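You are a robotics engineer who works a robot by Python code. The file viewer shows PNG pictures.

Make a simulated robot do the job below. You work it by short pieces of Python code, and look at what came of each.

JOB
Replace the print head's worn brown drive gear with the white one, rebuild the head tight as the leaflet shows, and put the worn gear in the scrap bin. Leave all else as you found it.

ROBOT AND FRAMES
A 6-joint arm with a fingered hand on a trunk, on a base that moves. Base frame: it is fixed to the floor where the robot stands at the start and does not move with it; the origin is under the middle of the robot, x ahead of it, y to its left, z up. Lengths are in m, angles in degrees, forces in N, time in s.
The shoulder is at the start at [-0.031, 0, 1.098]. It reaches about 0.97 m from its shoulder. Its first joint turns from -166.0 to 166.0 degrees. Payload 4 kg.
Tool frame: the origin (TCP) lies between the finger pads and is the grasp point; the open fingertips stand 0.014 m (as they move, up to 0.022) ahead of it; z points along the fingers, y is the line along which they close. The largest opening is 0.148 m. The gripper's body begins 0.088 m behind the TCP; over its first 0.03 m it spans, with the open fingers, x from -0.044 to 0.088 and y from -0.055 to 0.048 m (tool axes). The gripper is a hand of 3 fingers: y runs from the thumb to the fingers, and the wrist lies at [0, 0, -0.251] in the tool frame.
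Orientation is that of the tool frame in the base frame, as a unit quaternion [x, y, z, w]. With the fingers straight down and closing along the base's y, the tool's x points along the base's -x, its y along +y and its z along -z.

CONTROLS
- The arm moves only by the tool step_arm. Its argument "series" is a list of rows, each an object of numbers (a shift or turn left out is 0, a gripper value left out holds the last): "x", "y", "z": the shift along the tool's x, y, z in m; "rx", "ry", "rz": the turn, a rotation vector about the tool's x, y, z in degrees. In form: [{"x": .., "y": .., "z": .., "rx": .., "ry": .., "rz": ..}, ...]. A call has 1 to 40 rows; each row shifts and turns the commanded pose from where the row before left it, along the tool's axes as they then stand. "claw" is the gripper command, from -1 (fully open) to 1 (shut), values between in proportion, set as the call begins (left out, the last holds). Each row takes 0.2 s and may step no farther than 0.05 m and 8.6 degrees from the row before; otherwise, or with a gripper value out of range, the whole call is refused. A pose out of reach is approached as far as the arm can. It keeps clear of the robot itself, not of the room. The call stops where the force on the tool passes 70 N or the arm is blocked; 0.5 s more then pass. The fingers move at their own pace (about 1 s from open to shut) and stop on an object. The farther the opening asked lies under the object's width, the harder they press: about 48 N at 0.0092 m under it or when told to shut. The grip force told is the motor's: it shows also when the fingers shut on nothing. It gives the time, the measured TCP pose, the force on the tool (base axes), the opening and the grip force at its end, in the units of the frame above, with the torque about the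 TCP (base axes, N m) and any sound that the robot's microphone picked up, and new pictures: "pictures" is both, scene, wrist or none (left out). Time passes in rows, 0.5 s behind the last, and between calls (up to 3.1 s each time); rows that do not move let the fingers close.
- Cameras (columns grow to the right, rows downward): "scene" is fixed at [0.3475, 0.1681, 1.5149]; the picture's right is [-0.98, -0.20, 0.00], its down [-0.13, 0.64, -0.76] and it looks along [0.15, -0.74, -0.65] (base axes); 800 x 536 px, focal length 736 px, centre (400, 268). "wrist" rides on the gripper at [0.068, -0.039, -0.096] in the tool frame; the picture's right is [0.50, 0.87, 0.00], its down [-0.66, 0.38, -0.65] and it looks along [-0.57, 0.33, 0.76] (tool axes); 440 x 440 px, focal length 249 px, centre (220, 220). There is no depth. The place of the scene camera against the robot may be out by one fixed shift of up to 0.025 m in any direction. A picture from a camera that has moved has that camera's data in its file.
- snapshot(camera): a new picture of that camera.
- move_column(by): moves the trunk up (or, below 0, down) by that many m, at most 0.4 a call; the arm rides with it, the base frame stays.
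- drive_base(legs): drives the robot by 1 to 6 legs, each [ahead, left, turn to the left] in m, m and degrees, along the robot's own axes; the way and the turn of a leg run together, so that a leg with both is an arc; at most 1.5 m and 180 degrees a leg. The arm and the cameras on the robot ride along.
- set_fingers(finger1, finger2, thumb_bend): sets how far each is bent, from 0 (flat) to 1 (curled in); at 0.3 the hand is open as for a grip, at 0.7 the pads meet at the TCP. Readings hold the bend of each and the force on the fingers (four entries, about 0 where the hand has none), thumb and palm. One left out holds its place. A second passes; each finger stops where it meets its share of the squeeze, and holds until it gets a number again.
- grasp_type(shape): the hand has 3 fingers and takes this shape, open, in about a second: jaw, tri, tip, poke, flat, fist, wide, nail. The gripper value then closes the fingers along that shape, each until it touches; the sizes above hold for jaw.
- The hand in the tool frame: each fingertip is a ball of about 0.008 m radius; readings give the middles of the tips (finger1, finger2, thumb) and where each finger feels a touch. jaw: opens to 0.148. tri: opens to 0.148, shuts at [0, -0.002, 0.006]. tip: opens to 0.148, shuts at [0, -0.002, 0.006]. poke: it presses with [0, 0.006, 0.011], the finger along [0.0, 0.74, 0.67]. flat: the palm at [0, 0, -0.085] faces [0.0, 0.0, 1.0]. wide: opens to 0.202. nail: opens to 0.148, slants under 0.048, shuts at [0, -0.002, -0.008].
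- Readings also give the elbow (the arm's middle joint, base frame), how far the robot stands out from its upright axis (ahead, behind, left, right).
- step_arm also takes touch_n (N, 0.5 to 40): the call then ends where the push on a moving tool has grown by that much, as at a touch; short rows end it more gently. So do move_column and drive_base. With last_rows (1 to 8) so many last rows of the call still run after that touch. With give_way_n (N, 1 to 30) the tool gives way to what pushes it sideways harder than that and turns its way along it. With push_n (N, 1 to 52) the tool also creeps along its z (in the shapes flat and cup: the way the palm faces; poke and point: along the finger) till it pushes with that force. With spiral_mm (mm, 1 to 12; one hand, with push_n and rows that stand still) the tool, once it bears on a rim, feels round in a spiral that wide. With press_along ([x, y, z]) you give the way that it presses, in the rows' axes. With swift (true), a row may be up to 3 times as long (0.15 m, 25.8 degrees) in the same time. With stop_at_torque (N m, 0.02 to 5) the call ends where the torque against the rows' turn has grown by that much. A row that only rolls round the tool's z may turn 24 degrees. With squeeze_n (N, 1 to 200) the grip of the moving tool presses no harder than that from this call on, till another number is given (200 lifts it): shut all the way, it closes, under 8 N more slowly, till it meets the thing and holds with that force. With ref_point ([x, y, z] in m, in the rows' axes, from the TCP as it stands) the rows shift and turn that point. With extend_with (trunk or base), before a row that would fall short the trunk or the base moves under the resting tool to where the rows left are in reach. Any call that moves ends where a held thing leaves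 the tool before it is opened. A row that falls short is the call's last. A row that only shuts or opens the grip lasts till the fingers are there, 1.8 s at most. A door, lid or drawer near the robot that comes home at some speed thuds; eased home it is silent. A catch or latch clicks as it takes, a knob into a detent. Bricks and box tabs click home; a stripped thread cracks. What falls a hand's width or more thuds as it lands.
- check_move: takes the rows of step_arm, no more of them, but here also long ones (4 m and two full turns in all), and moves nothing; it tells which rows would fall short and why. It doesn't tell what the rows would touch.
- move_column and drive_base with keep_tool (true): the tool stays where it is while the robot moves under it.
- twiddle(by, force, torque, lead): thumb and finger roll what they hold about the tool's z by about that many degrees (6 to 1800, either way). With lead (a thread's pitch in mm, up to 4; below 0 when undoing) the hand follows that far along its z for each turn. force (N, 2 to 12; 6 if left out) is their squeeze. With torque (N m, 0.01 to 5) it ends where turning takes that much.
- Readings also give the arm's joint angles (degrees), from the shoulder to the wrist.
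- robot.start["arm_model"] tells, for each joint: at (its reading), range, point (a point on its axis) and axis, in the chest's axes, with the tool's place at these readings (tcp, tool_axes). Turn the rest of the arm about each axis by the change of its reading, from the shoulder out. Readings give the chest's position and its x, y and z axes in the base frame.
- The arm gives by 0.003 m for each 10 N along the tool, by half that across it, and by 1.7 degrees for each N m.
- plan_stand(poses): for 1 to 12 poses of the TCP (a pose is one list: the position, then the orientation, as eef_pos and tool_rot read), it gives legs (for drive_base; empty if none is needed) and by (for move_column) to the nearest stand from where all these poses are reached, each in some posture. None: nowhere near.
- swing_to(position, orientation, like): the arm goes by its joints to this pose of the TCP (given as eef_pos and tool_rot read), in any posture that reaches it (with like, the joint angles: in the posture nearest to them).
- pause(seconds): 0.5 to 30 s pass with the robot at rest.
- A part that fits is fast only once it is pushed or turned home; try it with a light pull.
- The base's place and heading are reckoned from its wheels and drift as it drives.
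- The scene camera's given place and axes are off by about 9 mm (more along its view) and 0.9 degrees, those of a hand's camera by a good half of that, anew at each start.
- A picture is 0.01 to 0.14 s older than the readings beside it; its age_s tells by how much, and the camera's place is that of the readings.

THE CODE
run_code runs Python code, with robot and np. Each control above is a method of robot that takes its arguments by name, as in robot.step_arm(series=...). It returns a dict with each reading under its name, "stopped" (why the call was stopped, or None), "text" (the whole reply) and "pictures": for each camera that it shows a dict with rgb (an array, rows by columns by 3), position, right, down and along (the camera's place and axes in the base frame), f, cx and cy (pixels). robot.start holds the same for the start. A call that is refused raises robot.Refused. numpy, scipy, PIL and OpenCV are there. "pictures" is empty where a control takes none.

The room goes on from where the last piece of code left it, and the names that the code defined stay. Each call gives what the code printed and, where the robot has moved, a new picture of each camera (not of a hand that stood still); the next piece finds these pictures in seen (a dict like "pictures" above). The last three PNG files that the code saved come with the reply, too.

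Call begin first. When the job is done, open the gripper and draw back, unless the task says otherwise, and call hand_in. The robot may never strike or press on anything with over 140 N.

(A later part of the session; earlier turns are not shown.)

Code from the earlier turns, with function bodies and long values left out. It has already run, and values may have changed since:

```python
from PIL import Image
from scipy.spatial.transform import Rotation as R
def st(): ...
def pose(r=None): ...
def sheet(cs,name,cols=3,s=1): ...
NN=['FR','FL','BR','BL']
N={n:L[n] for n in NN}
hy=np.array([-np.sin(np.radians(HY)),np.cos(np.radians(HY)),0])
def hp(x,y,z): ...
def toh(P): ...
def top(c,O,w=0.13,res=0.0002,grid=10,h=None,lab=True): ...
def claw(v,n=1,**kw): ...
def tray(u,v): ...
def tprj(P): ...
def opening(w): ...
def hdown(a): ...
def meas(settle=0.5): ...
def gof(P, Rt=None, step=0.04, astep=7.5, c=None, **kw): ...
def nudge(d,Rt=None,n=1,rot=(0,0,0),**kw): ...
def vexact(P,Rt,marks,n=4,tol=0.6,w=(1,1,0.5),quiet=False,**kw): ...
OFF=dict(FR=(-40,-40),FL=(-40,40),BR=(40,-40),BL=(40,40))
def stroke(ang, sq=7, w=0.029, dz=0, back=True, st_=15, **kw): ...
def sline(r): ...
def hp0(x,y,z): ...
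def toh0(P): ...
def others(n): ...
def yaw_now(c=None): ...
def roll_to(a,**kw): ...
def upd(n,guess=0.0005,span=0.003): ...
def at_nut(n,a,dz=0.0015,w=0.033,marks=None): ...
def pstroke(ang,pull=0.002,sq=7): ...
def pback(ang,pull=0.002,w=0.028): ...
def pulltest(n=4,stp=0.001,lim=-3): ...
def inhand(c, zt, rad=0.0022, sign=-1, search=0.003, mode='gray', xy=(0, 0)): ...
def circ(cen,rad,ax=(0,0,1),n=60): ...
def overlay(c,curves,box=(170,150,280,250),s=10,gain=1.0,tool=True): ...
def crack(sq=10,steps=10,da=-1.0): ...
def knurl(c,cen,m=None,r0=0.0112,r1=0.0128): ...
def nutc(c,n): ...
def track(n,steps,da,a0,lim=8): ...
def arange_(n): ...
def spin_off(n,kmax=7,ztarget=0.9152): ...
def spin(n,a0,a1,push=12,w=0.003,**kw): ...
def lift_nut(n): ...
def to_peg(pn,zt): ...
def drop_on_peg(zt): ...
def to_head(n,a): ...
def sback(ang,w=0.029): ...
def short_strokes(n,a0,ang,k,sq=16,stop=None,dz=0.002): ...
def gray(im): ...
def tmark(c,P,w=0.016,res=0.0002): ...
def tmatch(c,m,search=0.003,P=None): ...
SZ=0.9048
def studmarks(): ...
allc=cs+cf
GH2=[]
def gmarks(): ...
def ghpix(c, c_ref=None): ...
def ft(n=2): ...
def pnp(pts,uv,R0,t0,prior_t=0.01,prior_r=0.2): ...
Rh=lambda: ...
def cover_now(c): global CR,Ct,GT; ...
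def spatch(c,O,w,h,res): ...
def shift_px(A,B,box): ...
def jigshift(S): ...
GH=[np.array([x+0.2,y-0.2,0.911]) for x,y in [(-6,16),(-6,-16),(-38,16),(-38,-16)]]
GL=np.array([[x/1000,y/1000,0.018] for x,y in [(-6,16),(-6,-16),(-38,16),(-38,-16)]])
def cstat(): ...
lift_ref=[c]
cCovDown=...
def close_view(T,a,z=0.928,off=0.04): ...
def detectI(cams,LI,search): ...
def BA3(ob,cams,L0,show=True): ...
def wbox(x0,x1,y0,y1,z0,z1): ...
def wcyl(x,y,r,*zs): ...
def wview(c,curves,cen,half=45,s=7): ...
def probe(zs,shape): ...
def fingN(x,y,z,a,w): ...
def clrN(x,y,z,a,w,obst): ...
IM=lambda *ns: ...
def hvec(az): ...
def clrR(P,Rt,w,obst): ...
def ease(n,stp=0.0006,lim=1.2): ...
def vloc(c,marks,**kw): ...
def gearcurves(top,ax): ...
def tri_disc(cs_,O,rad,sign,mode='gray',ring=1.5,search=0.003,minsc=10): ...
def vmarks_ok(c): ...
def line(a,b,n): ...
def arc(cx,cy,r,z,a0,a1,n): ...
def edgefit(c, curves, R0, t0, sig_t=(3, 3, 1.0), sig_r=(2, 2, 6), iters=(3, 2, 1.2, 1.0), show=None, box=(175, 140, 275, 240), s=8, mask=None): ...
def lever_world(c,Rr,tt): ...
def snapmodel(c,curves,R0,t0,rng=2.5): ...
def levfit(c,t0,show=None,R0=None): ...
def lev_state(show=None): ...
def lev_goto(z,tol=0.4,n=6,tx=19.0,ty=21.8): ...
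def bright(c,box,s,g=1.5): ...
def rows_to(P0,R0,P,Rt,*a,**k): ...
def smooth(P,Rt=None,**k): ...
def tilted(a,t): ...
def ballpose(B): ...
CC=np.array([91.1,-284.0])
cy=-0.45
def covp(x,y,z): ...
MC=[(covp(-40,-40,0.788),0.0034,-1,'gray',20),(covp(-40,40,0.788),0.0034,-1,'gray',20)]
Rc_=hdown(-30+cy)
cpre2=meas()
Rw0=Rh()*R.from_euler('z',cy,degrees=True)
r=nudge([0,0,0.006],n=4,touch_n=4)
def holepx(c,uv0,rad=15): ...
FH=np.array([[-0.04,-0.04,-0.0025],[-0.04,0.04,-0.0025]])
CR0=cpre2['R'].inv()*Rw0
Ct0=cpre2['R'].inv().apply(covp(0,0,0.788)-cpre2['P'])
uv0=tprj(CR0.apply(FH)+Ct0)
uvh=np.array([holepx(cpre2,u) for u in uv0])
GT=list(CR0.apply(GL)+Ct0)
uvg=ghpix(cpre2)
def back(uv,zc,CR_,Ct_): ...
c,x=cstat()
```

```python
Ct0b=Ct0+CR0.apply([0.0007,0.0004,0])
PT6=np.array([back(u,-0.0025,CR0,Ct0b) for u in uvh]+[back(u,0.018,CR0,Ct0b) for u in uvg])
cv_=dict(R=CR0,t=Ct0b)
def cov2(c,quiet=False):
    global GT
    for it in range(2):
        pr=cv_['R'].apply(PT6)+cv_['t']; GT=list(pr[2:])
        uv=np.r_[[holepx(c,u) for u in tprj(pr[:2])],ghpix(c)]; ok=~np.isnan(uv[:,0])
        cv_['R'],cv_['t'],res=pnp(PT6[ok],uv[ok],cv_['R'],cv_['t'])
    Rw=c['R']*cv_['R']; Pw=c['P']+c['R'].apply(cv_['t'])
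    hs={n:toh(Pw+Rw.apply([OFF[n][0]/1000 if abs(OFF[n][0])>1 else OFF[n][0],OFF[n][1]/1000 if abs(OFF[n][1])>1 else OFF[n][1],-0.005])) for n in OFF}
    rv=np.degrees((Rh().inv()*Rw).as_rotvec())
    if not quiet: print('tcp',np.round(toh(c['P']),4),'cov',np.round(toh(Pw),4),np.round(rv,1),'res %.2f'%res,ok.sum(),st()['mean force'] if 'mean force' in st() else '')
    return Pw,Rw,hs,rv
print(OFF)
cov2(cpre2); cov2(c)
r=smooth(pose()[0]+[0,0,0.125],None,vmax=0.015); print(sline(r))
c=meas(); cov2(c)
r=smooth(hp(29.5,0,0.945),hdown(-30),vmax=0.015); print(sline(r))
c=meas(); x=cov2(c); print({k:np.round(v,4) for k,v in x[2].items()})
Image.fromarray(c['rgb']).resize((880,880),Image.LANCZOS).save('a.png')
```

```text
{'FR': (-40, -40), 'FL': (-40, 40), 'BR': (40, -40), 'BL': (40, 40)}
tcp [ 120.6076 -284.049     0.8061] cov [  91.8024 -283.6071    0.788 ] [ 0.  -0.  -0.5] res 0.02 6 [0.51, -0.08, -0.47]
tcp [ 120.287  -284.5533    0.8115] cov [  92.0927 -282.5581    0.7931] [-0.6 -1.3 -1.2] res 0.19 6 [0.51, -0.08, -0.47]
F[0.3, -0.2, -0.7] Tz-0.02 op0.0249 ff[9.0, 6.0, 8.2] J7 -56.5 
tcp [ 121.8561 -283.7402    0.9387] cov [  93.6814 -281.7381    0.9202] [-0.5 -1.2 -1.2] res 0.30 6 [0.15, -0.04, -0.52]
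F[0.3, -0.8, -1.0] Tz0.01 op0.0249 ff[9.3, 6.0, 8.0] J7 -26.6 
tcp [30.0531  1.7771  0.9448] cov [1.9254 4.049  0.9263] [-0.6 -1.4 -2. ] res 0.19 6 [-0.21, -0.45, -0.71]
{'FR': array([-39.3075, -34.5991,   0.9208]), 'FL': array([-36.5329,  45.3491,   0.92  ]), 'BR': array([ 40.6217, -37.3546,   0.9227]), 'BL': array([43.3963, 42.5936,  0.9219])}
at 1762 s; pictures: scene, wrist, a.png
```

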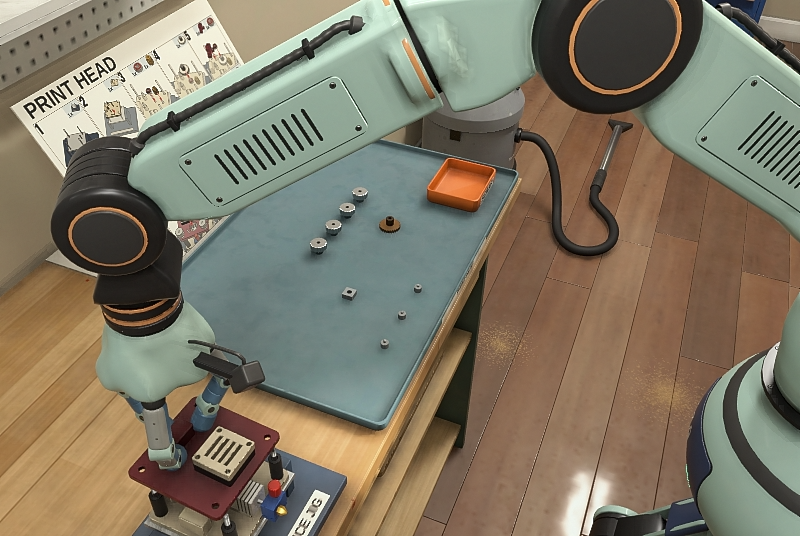

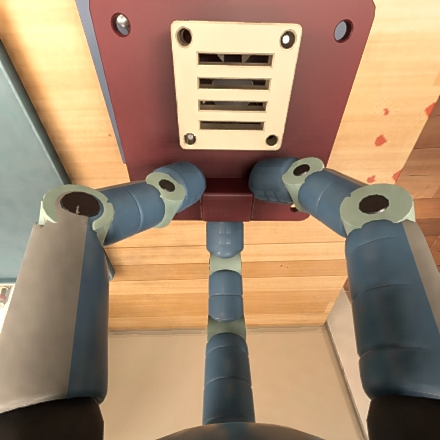

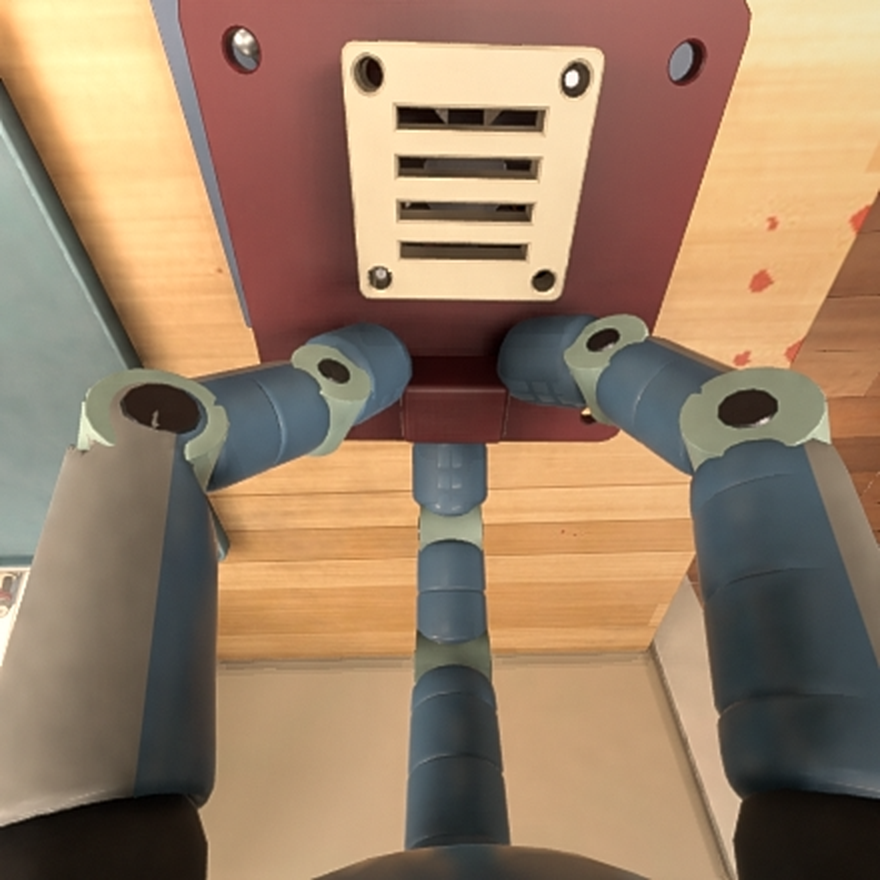

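```python
keep=dict(cv_)
for x in lift_ref: cov2(x)
cv_.update(keep)
def cov_goto(z,tx=0.0,ty=0.0,n=5,tol=0.5,yaw=0.0):
    for i in range(n+1):
        c=meas(); Pw,Rw,hs,rv=cov2(c); h=toh(Pw)
        if (np.hypot(h[0]-tx,h[1]-ty)<tol and abs(rv[2]-yaw)<0.45 and np.abs(rv[:2]).max()<0.8 and abs(h[2]-z)<0.0012) or i==n: return c
        Rt=Rh()*R.from_euler('z',yaw,degrees=True)*cv_['R'].inv(); P=hp(tx,ty,z)-Rt.apply(cv_['t'])
        r=gof(P,Rt,c=c,step=0.003,astep=1.0,touch_n=2.5)
        if r['stopped']: print(r['stopped']); return None
c=cov_goto(0.9175)
sheet([bright(x,(70,0,380,240),3) for x in (c,lift_ref[-1])],'a.png',cols=2)
```

```text
tcp [29.5964  0.474   0.9197] cov [-0.1074  1.14    0.9015] [-0.2 -1.7  0. ] res 3.37 6 [-0.21, -0.45, -0.71]
tcp [30.3912  0.9042  0.922 ] cov [0.0249 1.0324 0.9048] [-0.1 -1.4  0.3] res 0.70 4 [-0.21, -0.45, -0.71]
tcp [30.3115  0.7433  0.9254] cov [0.1379 0.9259 0.9073] [-0.1 -1.6  0.3] res 0.19 4 [-0.21, -0.45, -0.71]
tcp [30.0559  0.7483  0.9288] cov [0.0358 1.128  0.9105] [ 0.6 -1.9  0. ] res 0.18 4 [-0.21, -0.45, -0.71]
tcp [31.3856 -0.2543  0.9315] cov [1.1867 0.1179 0.914 ] [ 0.2 -0.9  0.1] res 0.13 4 [-0.21, -0.45, -0.71]
tcp [29.2839  0.0723  0.9344] cov [-0.9573  0.4552  0.9167] [ 0.2 -0.6  0.2] res 0.28 4 [-0.21, -0.45, -0.71]
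tcp [30.0531  1.7786  0.9448] cov [1.9242 4.0546 0.9263] [-0.6 -1.4 -2. ] res 0.19 6 [-0.03, -0.21, -1.04]
tcp [28.8241 -1.1751  0.9339] cov [0.2238 0.3086 0.9161] [-0.2  0.1 -0. ] res 0.47 6 [-0.09, 0.23, -1.02]
tcp [28.1571 -2.1978  0.9352] cov [-0.5641 -0.9068  0.9176] [0.4 0.2 0.3] res 0.27 6 [0.02, -0.11, -0.92]
tcp [27.9252 -1.8385  0.9346] cov [-0.7498 -0.3177  0.9168] [ 0.3  0.1 -0.3] res 0.31 6 [0.09, 0.14, -0.96]
tcp [29.3202 -0.8411  0.9366] cov [0.7018 0.2745 0.9188] [-0.  -0.3  0.2] res 0.30 6 [-0.18, 0.13, -1.26]
tcp [28.317  -1.5649  0.9354] cov [-0.4277 -0.2585  0.9178] [-0.2  0.3 -0.3] res 0.26 6 [-0.25, 0.34, -1.37]
at 1768 s; pictures: scene, wrist, a.png
```

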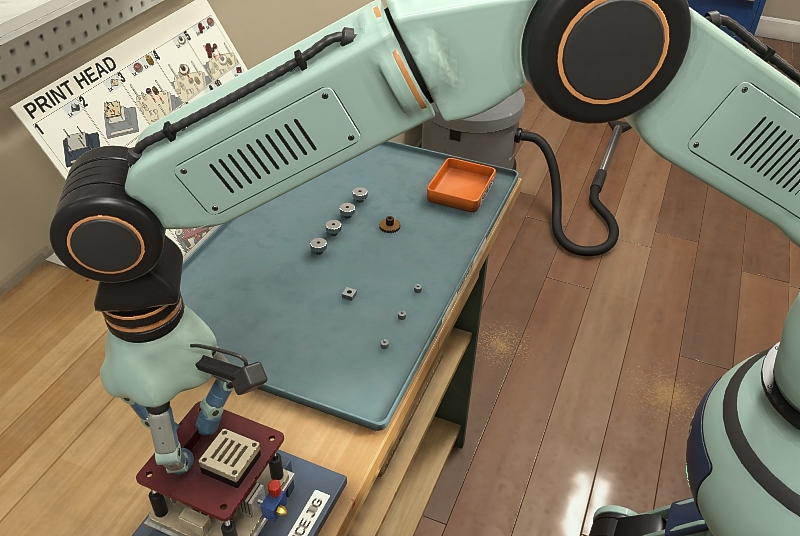

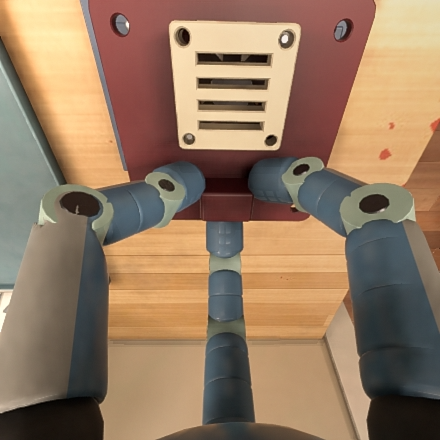

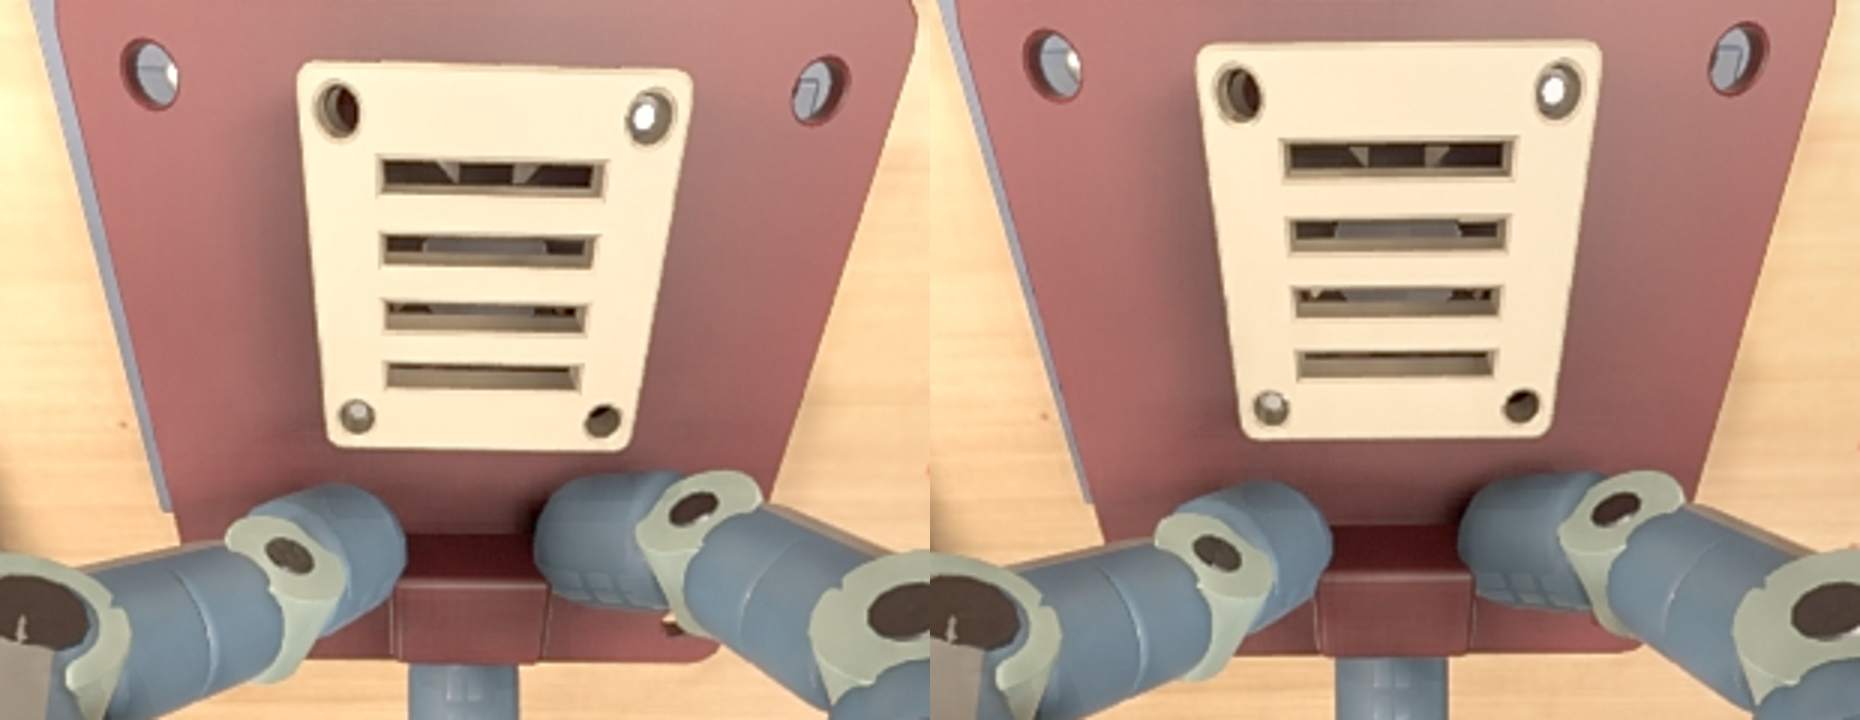

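```python
c=cov_goto(0.9135,ty=0.5,n=3,tol=0.55)
sheet([bright(x,(70,0,380,240),3) for x in (c,lift_ref[-2])],'a.png',cols=2)
```

```text
tcp [28.3254 -1.6131  0.9355] cov [-0.4228 -0.3031  0.9179] [-0.2  0.3 -0.3] res 0.28 6 [0.07, -0.06, -0.84]
tcp [26.9251 -1.5532  0.9305] cov [-1.7136 -0.3082  0.9128] [ 0.2 -0.1  0.1] res 0.30 6 [-0.15, -0.09, -1.1]
tcp [31.0227  0.2202  0.9321] cov [2.4014 1.4319 0.9144] [ 0.  -0.2  0.1] res 0.19 6 [0.09, -0.01, -0.88]
tcp [29.154  -0.3887  0.9307] cov [0.3758 0.7677 0.9132] [-0.1  0.3  0.1] res 0.24 6 [0.05, -0.22, -0.66]
at 1772 s; pictures: scene, wrist, a.png
```

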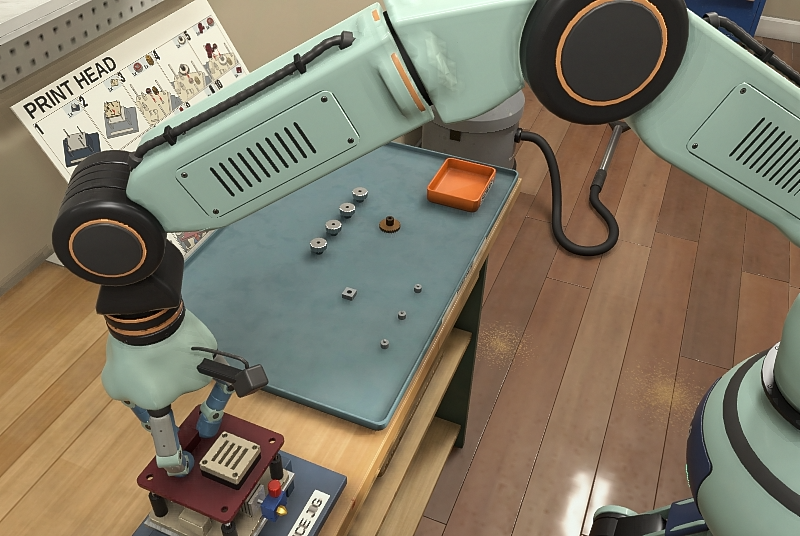

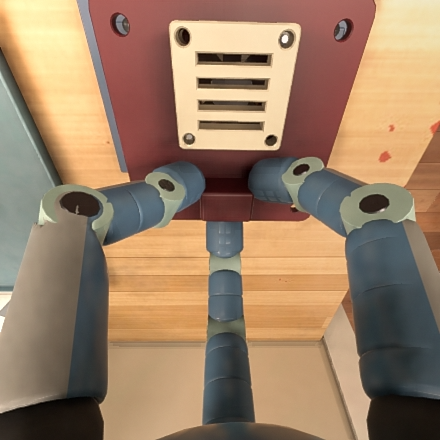

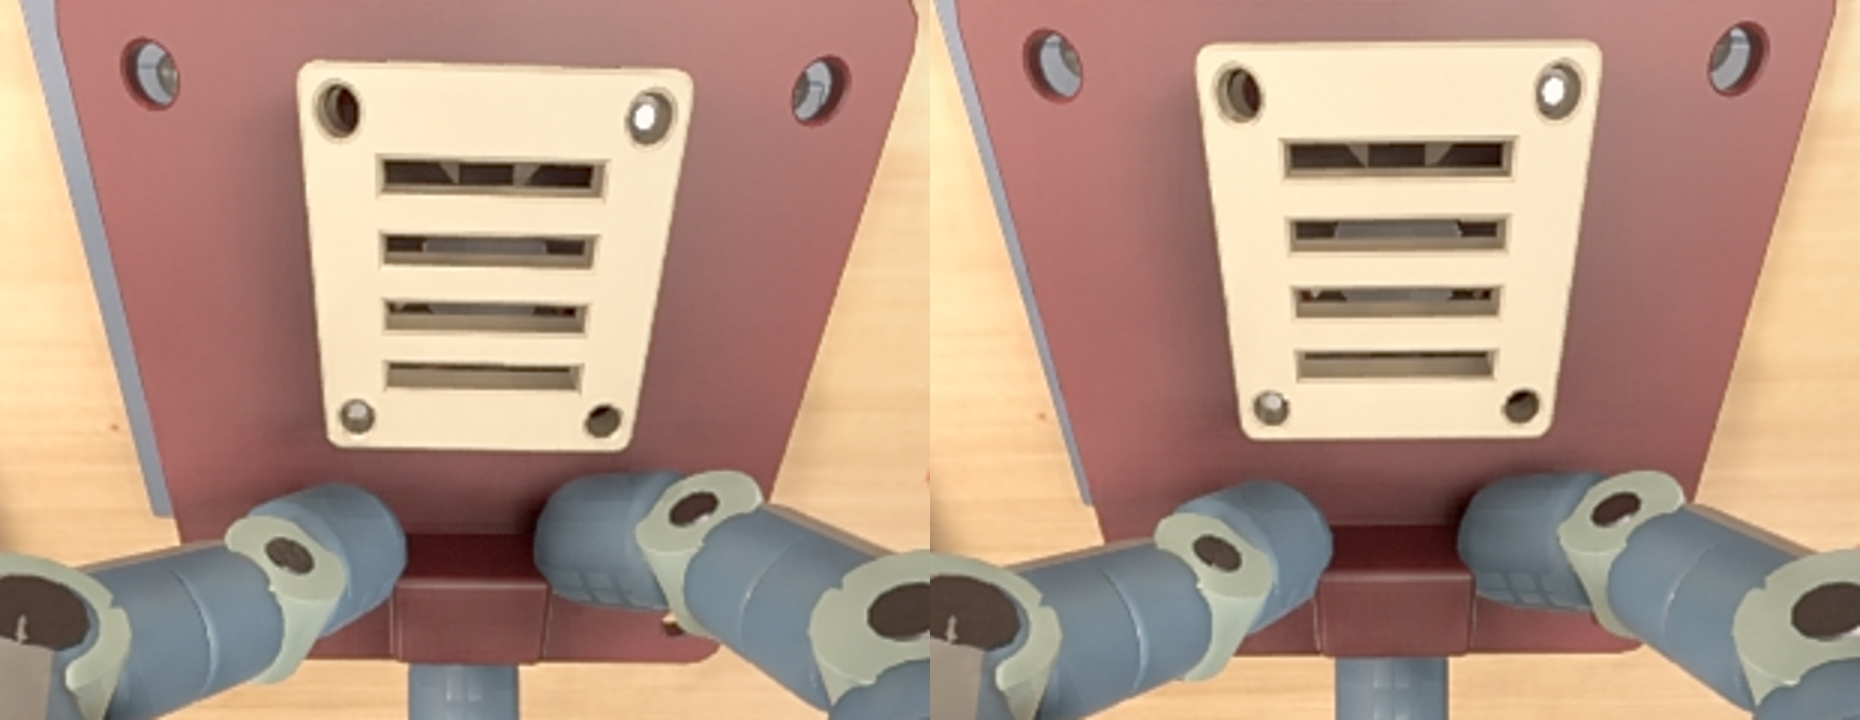

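```python
r=nudge([0,0,-0.008],n=8,touch_n=2.5); print(sline(r))
c=meas(); cov2(c); print(st()['wrist_torque'])
sheet([bright(x,(70,0,380,240),3) for x in (c,lift_ref[1])],'a.png',cols=2)
```

```text
F[-0.6, -0.4, -0.6] Tz0.03 op0.0253 ff[9.6, 6.1, 8.1] J7 -29.4 
tcp [28.7865  0.2954  0.9221] cov [0.1263 1.6182 0.9048] [-0.5  0.2 -0.2] res 0.34 6 [0.44, -0.01, -0.53]
[-0.03, -0.06, -0.01]
at 1775 s; pictures: scene, wrist, a.png
```

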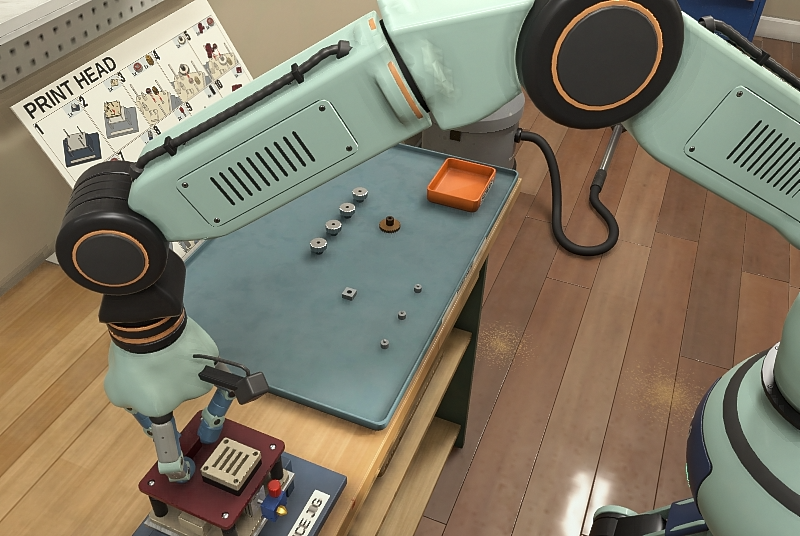

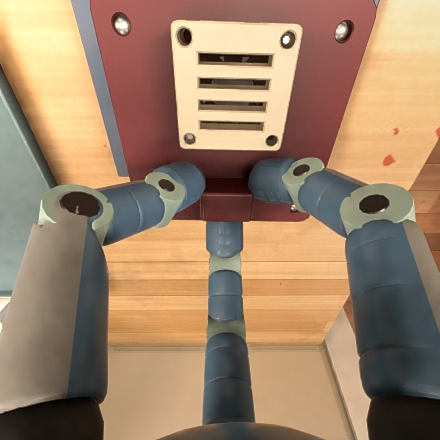

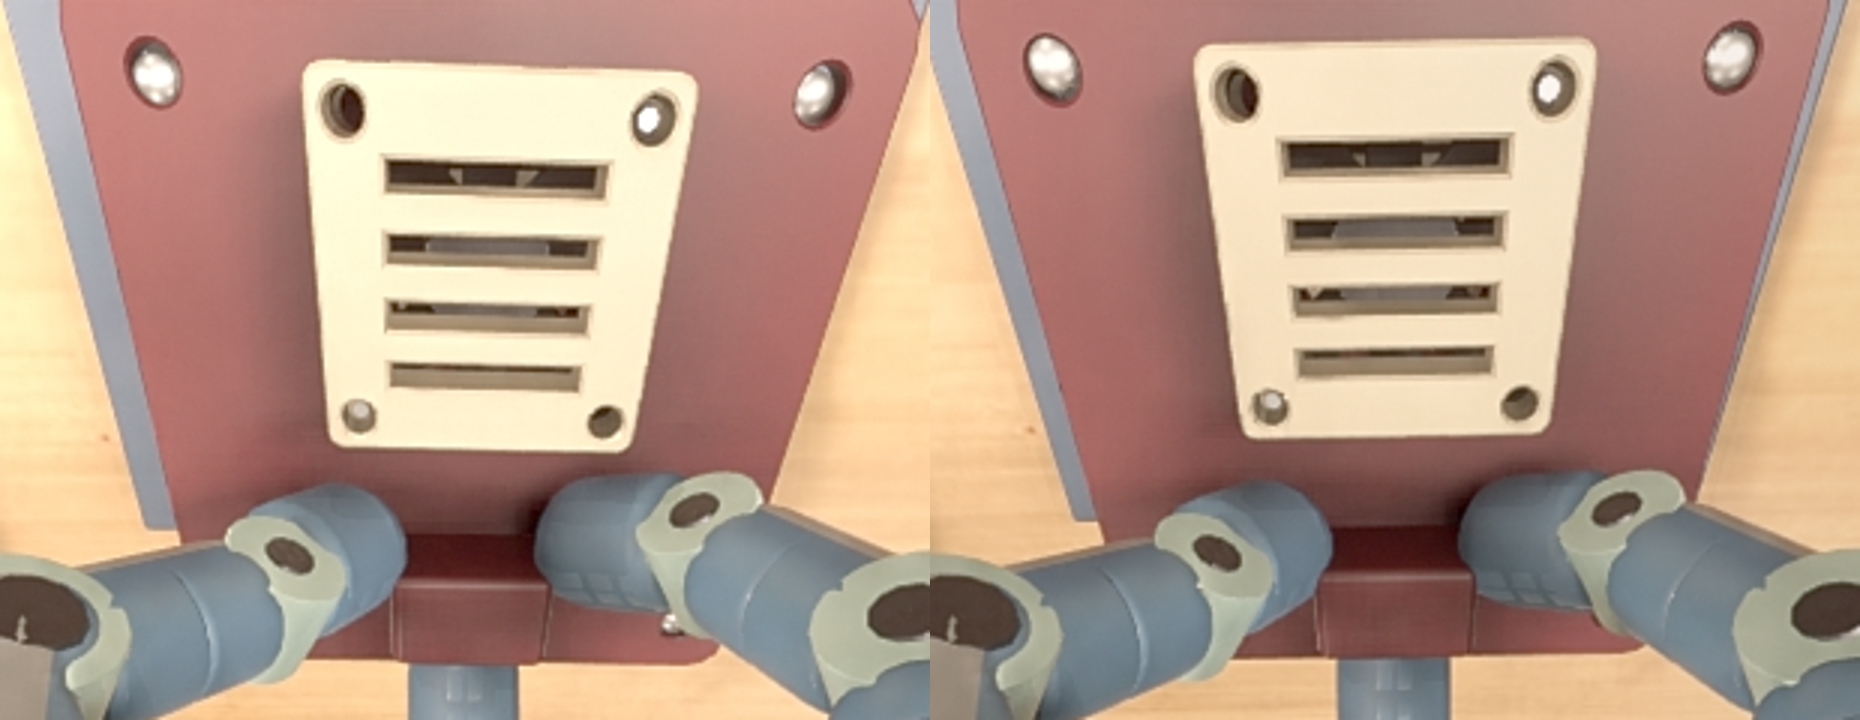

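```python
r=nudge(np.array([0,0,-0.009])-0.0006*hy,n=9,touch_n=2.5); print(sline(r))
c=meas(); print(toh(c['P']),st()['mean force'])
if not r['stopped']: ease(8,stp=0.0007,lim=1.2)
c=meas(); print(toh(c['P']),st()['mean force'],cover_now(c))
sheet([bright(x,(70,0,380,240),3) for x in (c,)],'a.png',cols=1)
```

```text
F[-0.1, -0.1, -0.5] Tz-0.04 op0.0253 ff[9.9, 5.8, 8.5] J7 -29.4 
[30.0772 -0.8167  0.913 ] [0.38, -0.33, -0.46]
[0.6199, -0.2094, 0.9114] [0.03, -0.04, -0.61] [10.0, 5.7, 8.4]
[0.6199, -0.2094, 0.9114] [0.14, -0.25, -0.43] [9.9, 5.7, 8.5]
[0.6196, -0.2092, 0.9115] [-0.07, -0.22, -1.11] [9.9, 5.7, 8.5]
[0.6193, -0.2101, 0.9107] [0.1, -0.51, -0.85] [10.0, 5.7, 8.6]
[0.619, -0.2097, 0.9094] [0.12, 0.27, -0.96] [10.0, 5.7, 8.4]
[0.619, -0.2097, 0.9094] [-0.3, 0.14, -0.57] [9.9, 5.7, 8.4]
[0.619, -0.2097, 0.9091] [0.0, 0.12, 1.57] [10.1, 6.0, 8.7]
[28.2552 -0.5686  0.9093] [1.0, 0.1, 1.46] (array([-0.0376,  0.6776,  0.8929]), array([ 0.2685, -1.9942, -0.1903]), np.float64(0.23956374411338288))
at 1784 s; pictures: scene, wrist, a.png
```

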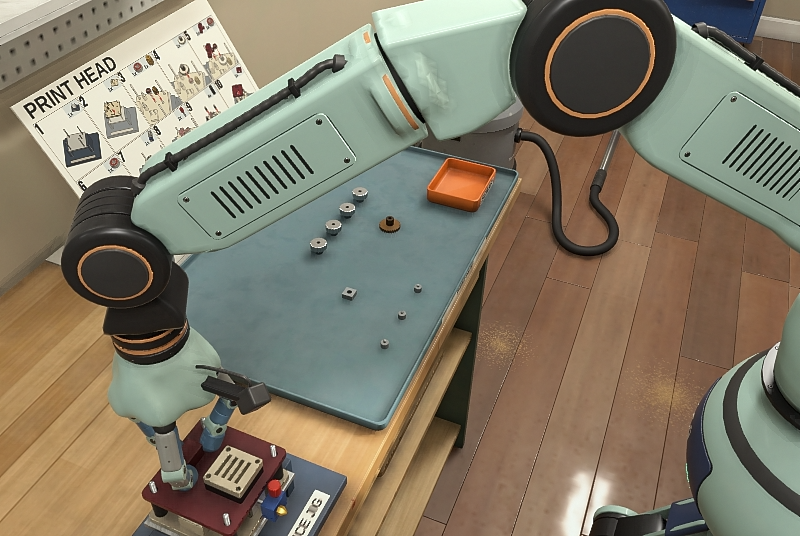

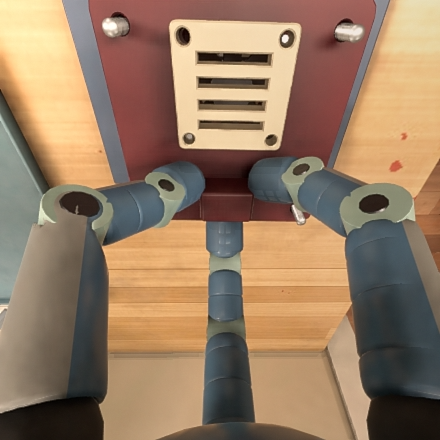

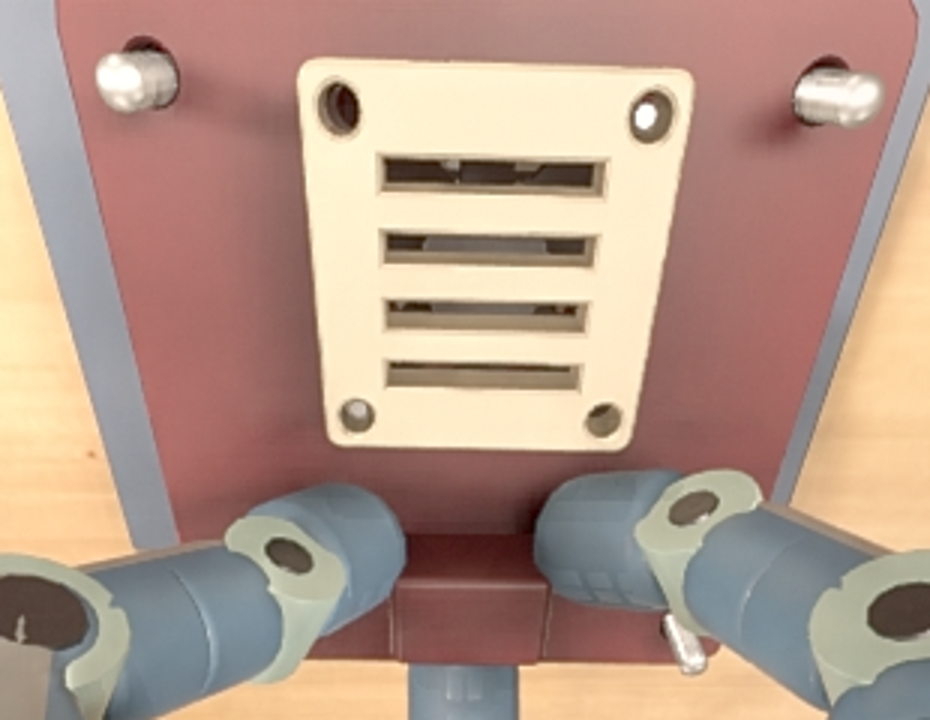

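```python
r=claw(opening(0.034),3); print(sline(r),r['mean force'])
r=nudge([0,0,0.03],n=8,touch_n=3); print(sline(r))
r=nudge([0,0,0.015],n=1); claw(opening(0.0735),2)
T=hp(0,0,0.9); sv=[]
for a in (-30,40,-100,-160):
    sv.append(close_view(T,a,z=0.962,off=0.02))
print({n:np.round(toh(N[n]),4) for n in N})
for g in GH:
    O,e=tri_disc(sv,hp(*g),0.002,-1,minsc=25); print(g,np.round(toh(O),4),e)
sheet([top(c,hp(0,0,0.893),w=0.12,res=0.0002) for c in sv],'a.png',cols=2)
sheet([top(c,hp(0,0,0.9045),w=0.12,res=0.0002) for c in sv],'b.png',cols=2)
```

```text
F[-0.3, 0.3, 0.3] Tz0.01 op0.0307 ff[0.1, 1.0, 0.1] J7 -29.4  [-0.02, -0.05, 1.45]
F[0.5, -0.1, -0.4] Tz-0.01 op0.0358 ff[0.0, 0.1, 0.0] J7 -29.4 
{'FR': array([-40.   , -40.   ,   0.912]), 'FL': array([-40.   ,  40.   ,   0.912]), 'BR': array([ 40.   , -40.   ,   0.912]), 'BL': array([40.   , 40.   ,  0.912])}
[-5.8   15.8    0.911] [-6.355  15.8381  0.9126] [0.2, 0.5, 0.3, 0.4]
[ -5.8   -16.2     0.911] [ -6.5332 -15.9682   0.9122] [0.4, 0.5, 0.3, 0.1]
[-37.8    15.8     0.911] [-38.1725  16.014    0.9129] [0.5, 0.5, 0.7, 0.2]
[-37.8   -16.2     0.911] [-38.187  -15.851    0.9124] [0.3, 0.5, 0.4, 0.2]
at 1800 s; pictures: scene, wrist, a.png, b.png
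```

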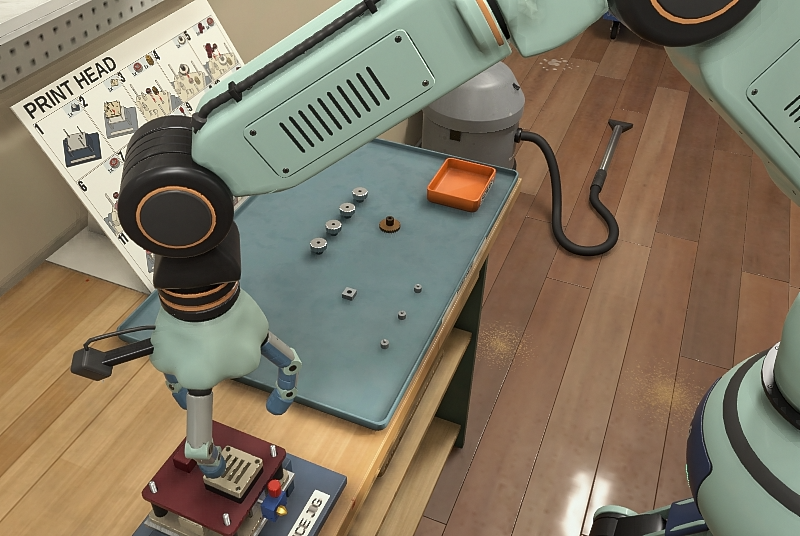

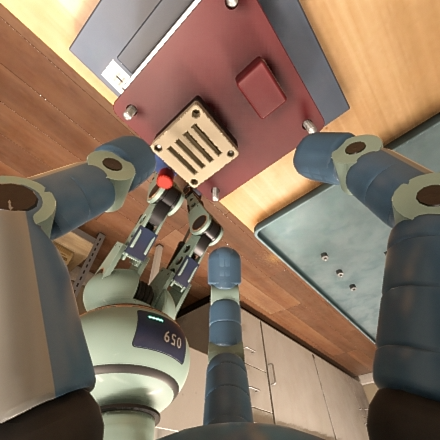

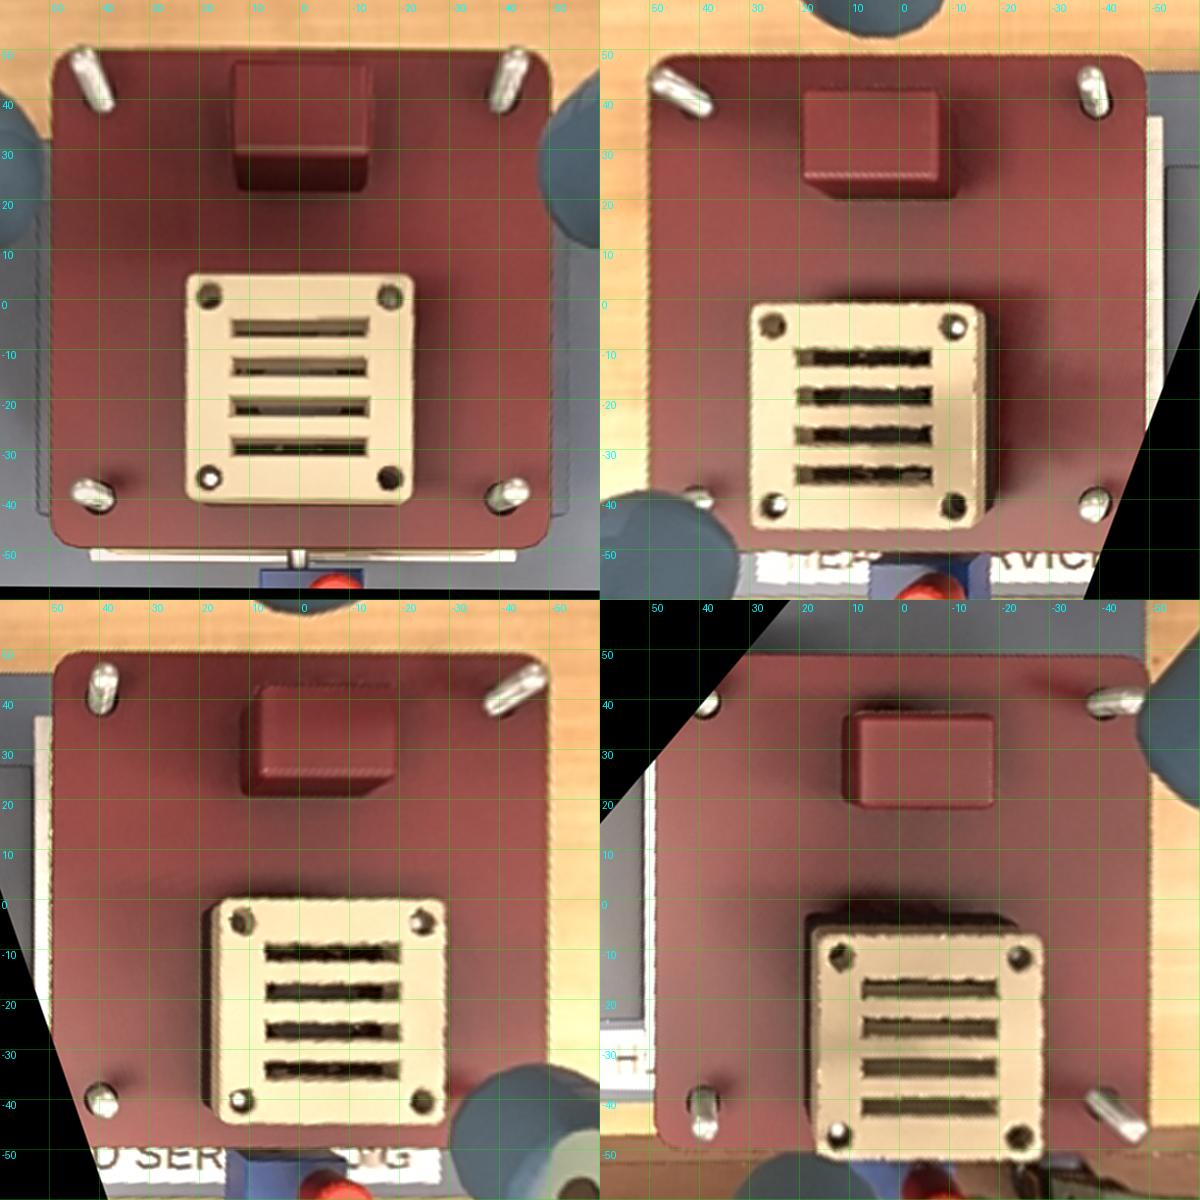

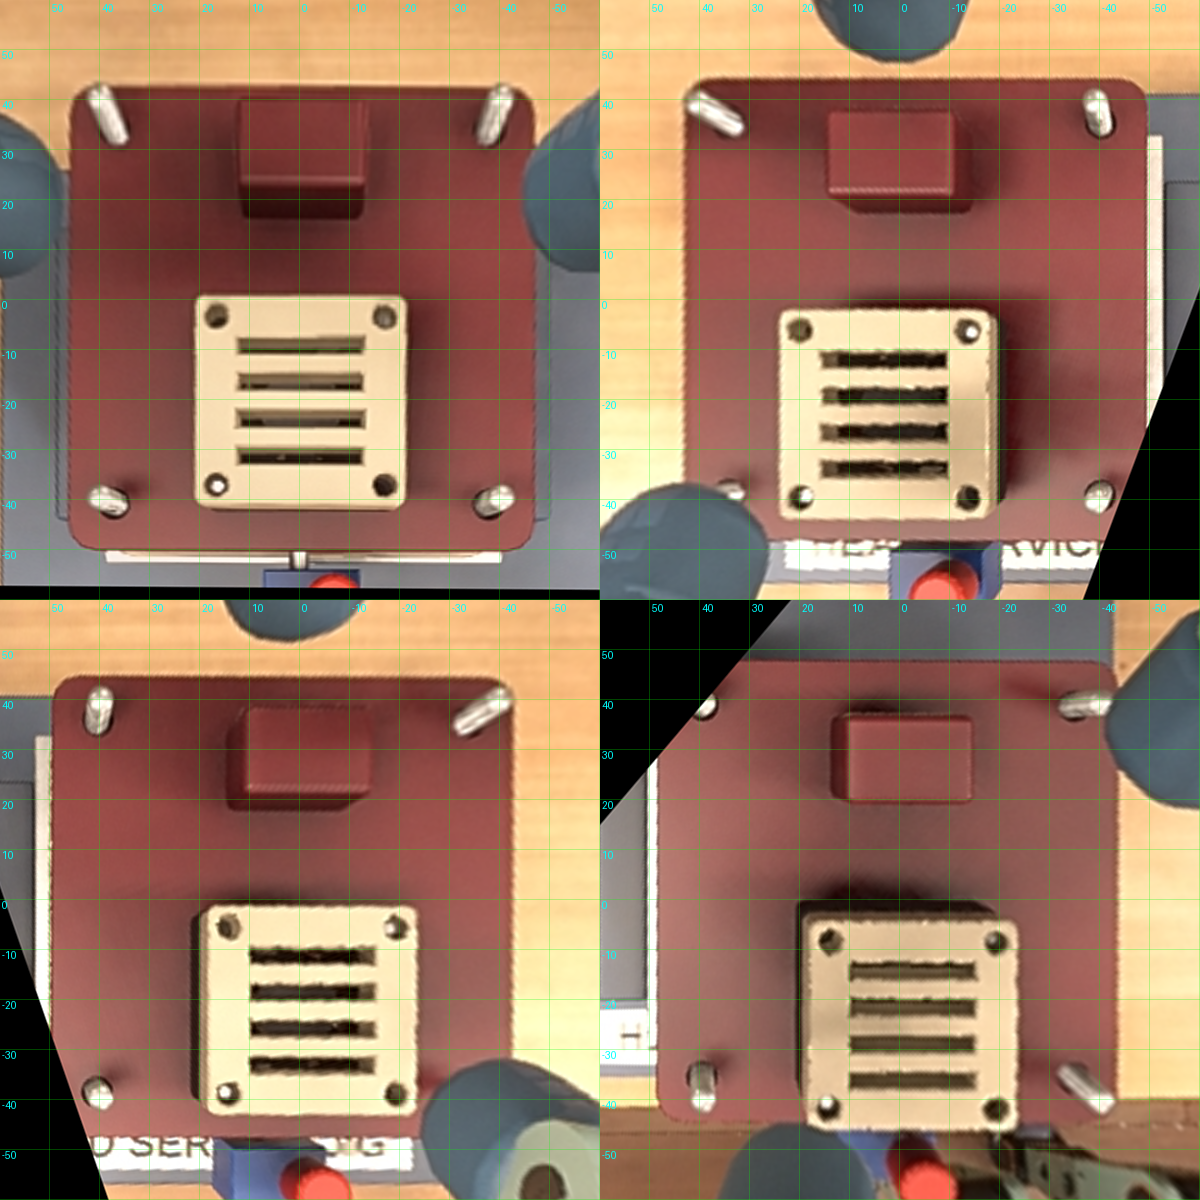

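```python
print(SZ,GH2)
for n in NN:
    try:
        O,e=tri_disc(sv,hp(*OFF[n],SZ),0.0023,1,minsc=35,search=0.002); print(n,np.round(toh(O),4),e)
    except Exception as ex_: print(n,ex_)
sv2=[vloc(c,studmarks()) for c in sv]; print([c.get('nv') for c in sv2])
GHn=[]
for g in GH:
    O,e=tri_disc(sv2,hp(*g),0.002,-1,minsc=25); GHn.append(toh(O)); print(g,np.round(toh(O),4),e)
print(type(allc),len(allc),[np.round(toh(c['P']),3) for c in allc])
for g in GH:
    O,e=tri_disc(allc,hp(*g),0.002,-1,minsc=25); print('before',np.round(toh(O),4),e)
```

```text
0.9048 [array([-5.7465, 16.6407,  0.911 ]), array([ -5.6476, -15.4328,   0.9111]), array([-37.7657,  16.7696,   0.9113]), array([-37.7638, -15.3887,   0.911 ])]
FR [-39.8069 -39.9774   0.9054] [0.2, 0.2]
FL [-39.644   39.5027   0.905 ] [0.1, 0.4, 0.3]
BR [ 39.3811 -39.6714   0.9049] [0.5, 0.3, 0.4, 0.1]
BL [39.5131 39.594   0.9048] [0.3, 0.5, 0.3]
[4, 2, 2, 3]
[-5.8   15.8    0.911] [-6.2606 16.1253  0.9123] [0.1, 0.2, 0.2, 0.4]
[ -5.8   -16.2     0.911] [ -6.4534 -16.0281   0.9119] [0.2, 0.2, 0.1, 0.2]
[-37.8    15.8     0.911] [-38.391   16.3316   0.9128] [0.3, 0.4, 0.3, 0.1]
[-37.8   -16.2     0.911] [-38.4158 -15.8467   0.9121] [0.1, 0.3, 0.1, 0.2]
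<class 'list'> 8 [array([-17.787, -30.813,   0.949]), array([-35.814,  -0.505,   0.961]), array([-18.141,  31.924,   0.96 ]), array([16.755, 32.169,  0.96 ]), array([36.966,  2.669,  0.96 ]), array([-68.167,  46.04 ,   0.963]), array([-86.523,  -0.482,   0.965]), array([-67.806, -43.56 ,   0.963])]
before [-5.7424 16.6382  0.911 ] [0.5, 0.5, 0.4, 0.5, 0.6, 0.7, 0.4, 0.8]
before [ -5.6446 -15.43     0.9111] [0.7, 0.7, 0.5, 0.6, 0.5, 0.6, 0.2, 0.6]
before [-37.7646  16.766    0.9113] [0.5, 0.3, 0.7, 0.4, 0.3, 0.7, 0.4, 0.9]
before [-37.759  -15.3925   0.911 ] [0.4, 0.6, 0.2, 0.5, 0.6, 0.8, 0.4, 0.8]
at 1800 s; pictures: none, as the robot has not moved
```

```python
rep=[]
idx=[0,1,2,3,4]
for i in idx:
    x=allc[i]; print(np.round(np.degrees((x['R']*hdown(0).inv()).as_rotvec()),1))
for i in sorted(idx,key=lambda i:(np.degrees((allc[i]['R']*hdown(-90).inv()).as_rotvec()[2]))):
    x=allc[i]; P_=x['P'].copy(); P_[2]=max(P_[2],0.955)
    a=-90+np.degrees((x['R']*hdown(-90).inv()).as_rotvec()[2]); print(i,a)
```

```text
[-6.8 10.1 31.4]
[ -0.8  14.9 -28.2]
[  6.7  15.  -87.8]
[  17.1   11.5 -147.7]
[-20.6  -2.4 155.2]
4 -202.89855468528697
3 -148.45705610270608
2 -88.37651690387118
1 -28.736262697894503
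0 31.02614923170482
at 1800 s; pictures: none, as the robot has not moved
```

```python
rep={}
nudge([0,0,0.015],n=1)
for i in (3,2,1):
    x=allc[i]; smooth(x['P']+[0,0,0.003],x['R'],vmax=0.02,touch_n=4); c=vexact(x['P'],x['R'],studmarks(),tol=0.8,n=2,touch_n=4); rep[i]=c
old={i:vloc(allc[i],studmarks()) for i in rep}
for nm_,D_ in (('old',old),('new',rep)):
    cs_=list(D_.values())
    print(nm_,[c.get('nv') for c in cs_],[np.round(toh(tri_disc(cs_,hp(*g),0.002,-1,minsc=25)[0]),4).tolist() for g in GH])
sheet([top(D_[i],hp(0,0,0.893),w=0.12,res=0.0002) for D_ in (old,rep) for i in (1,2,3)],'a.png',cols=3)
```

```text
err mm [ 0.1216  0.6891 -0.1468] [0.3173 0.2489 0.0676] nv 3
err mm [ 0.252   0.337  -0.5621] [-0.0662  0.339  -0.0408] nv 2
err mm [ 0.4411  0.297  -0.2449] [ 0.1022 -0.1074  0.102 ] nv 2
old [4, 4, 4] [[-5.5352, 16.712, 0.912], [-5.3522, -15.3159, 0.9124], [-37.5855, 16.7048, 0.9118], [-37.5703, -15.3275, 0.9122]]
new [3, 2, 2] [[-6.1888, 15.9143, 0.9113], [-6.1132, -16.1686, 0.9109], [-38.2612, 16.0382, 0.9115], [-38.2612, -15.9729, 0.9115]]
at 1817 s; pictures: scene, wrist, a.png
```

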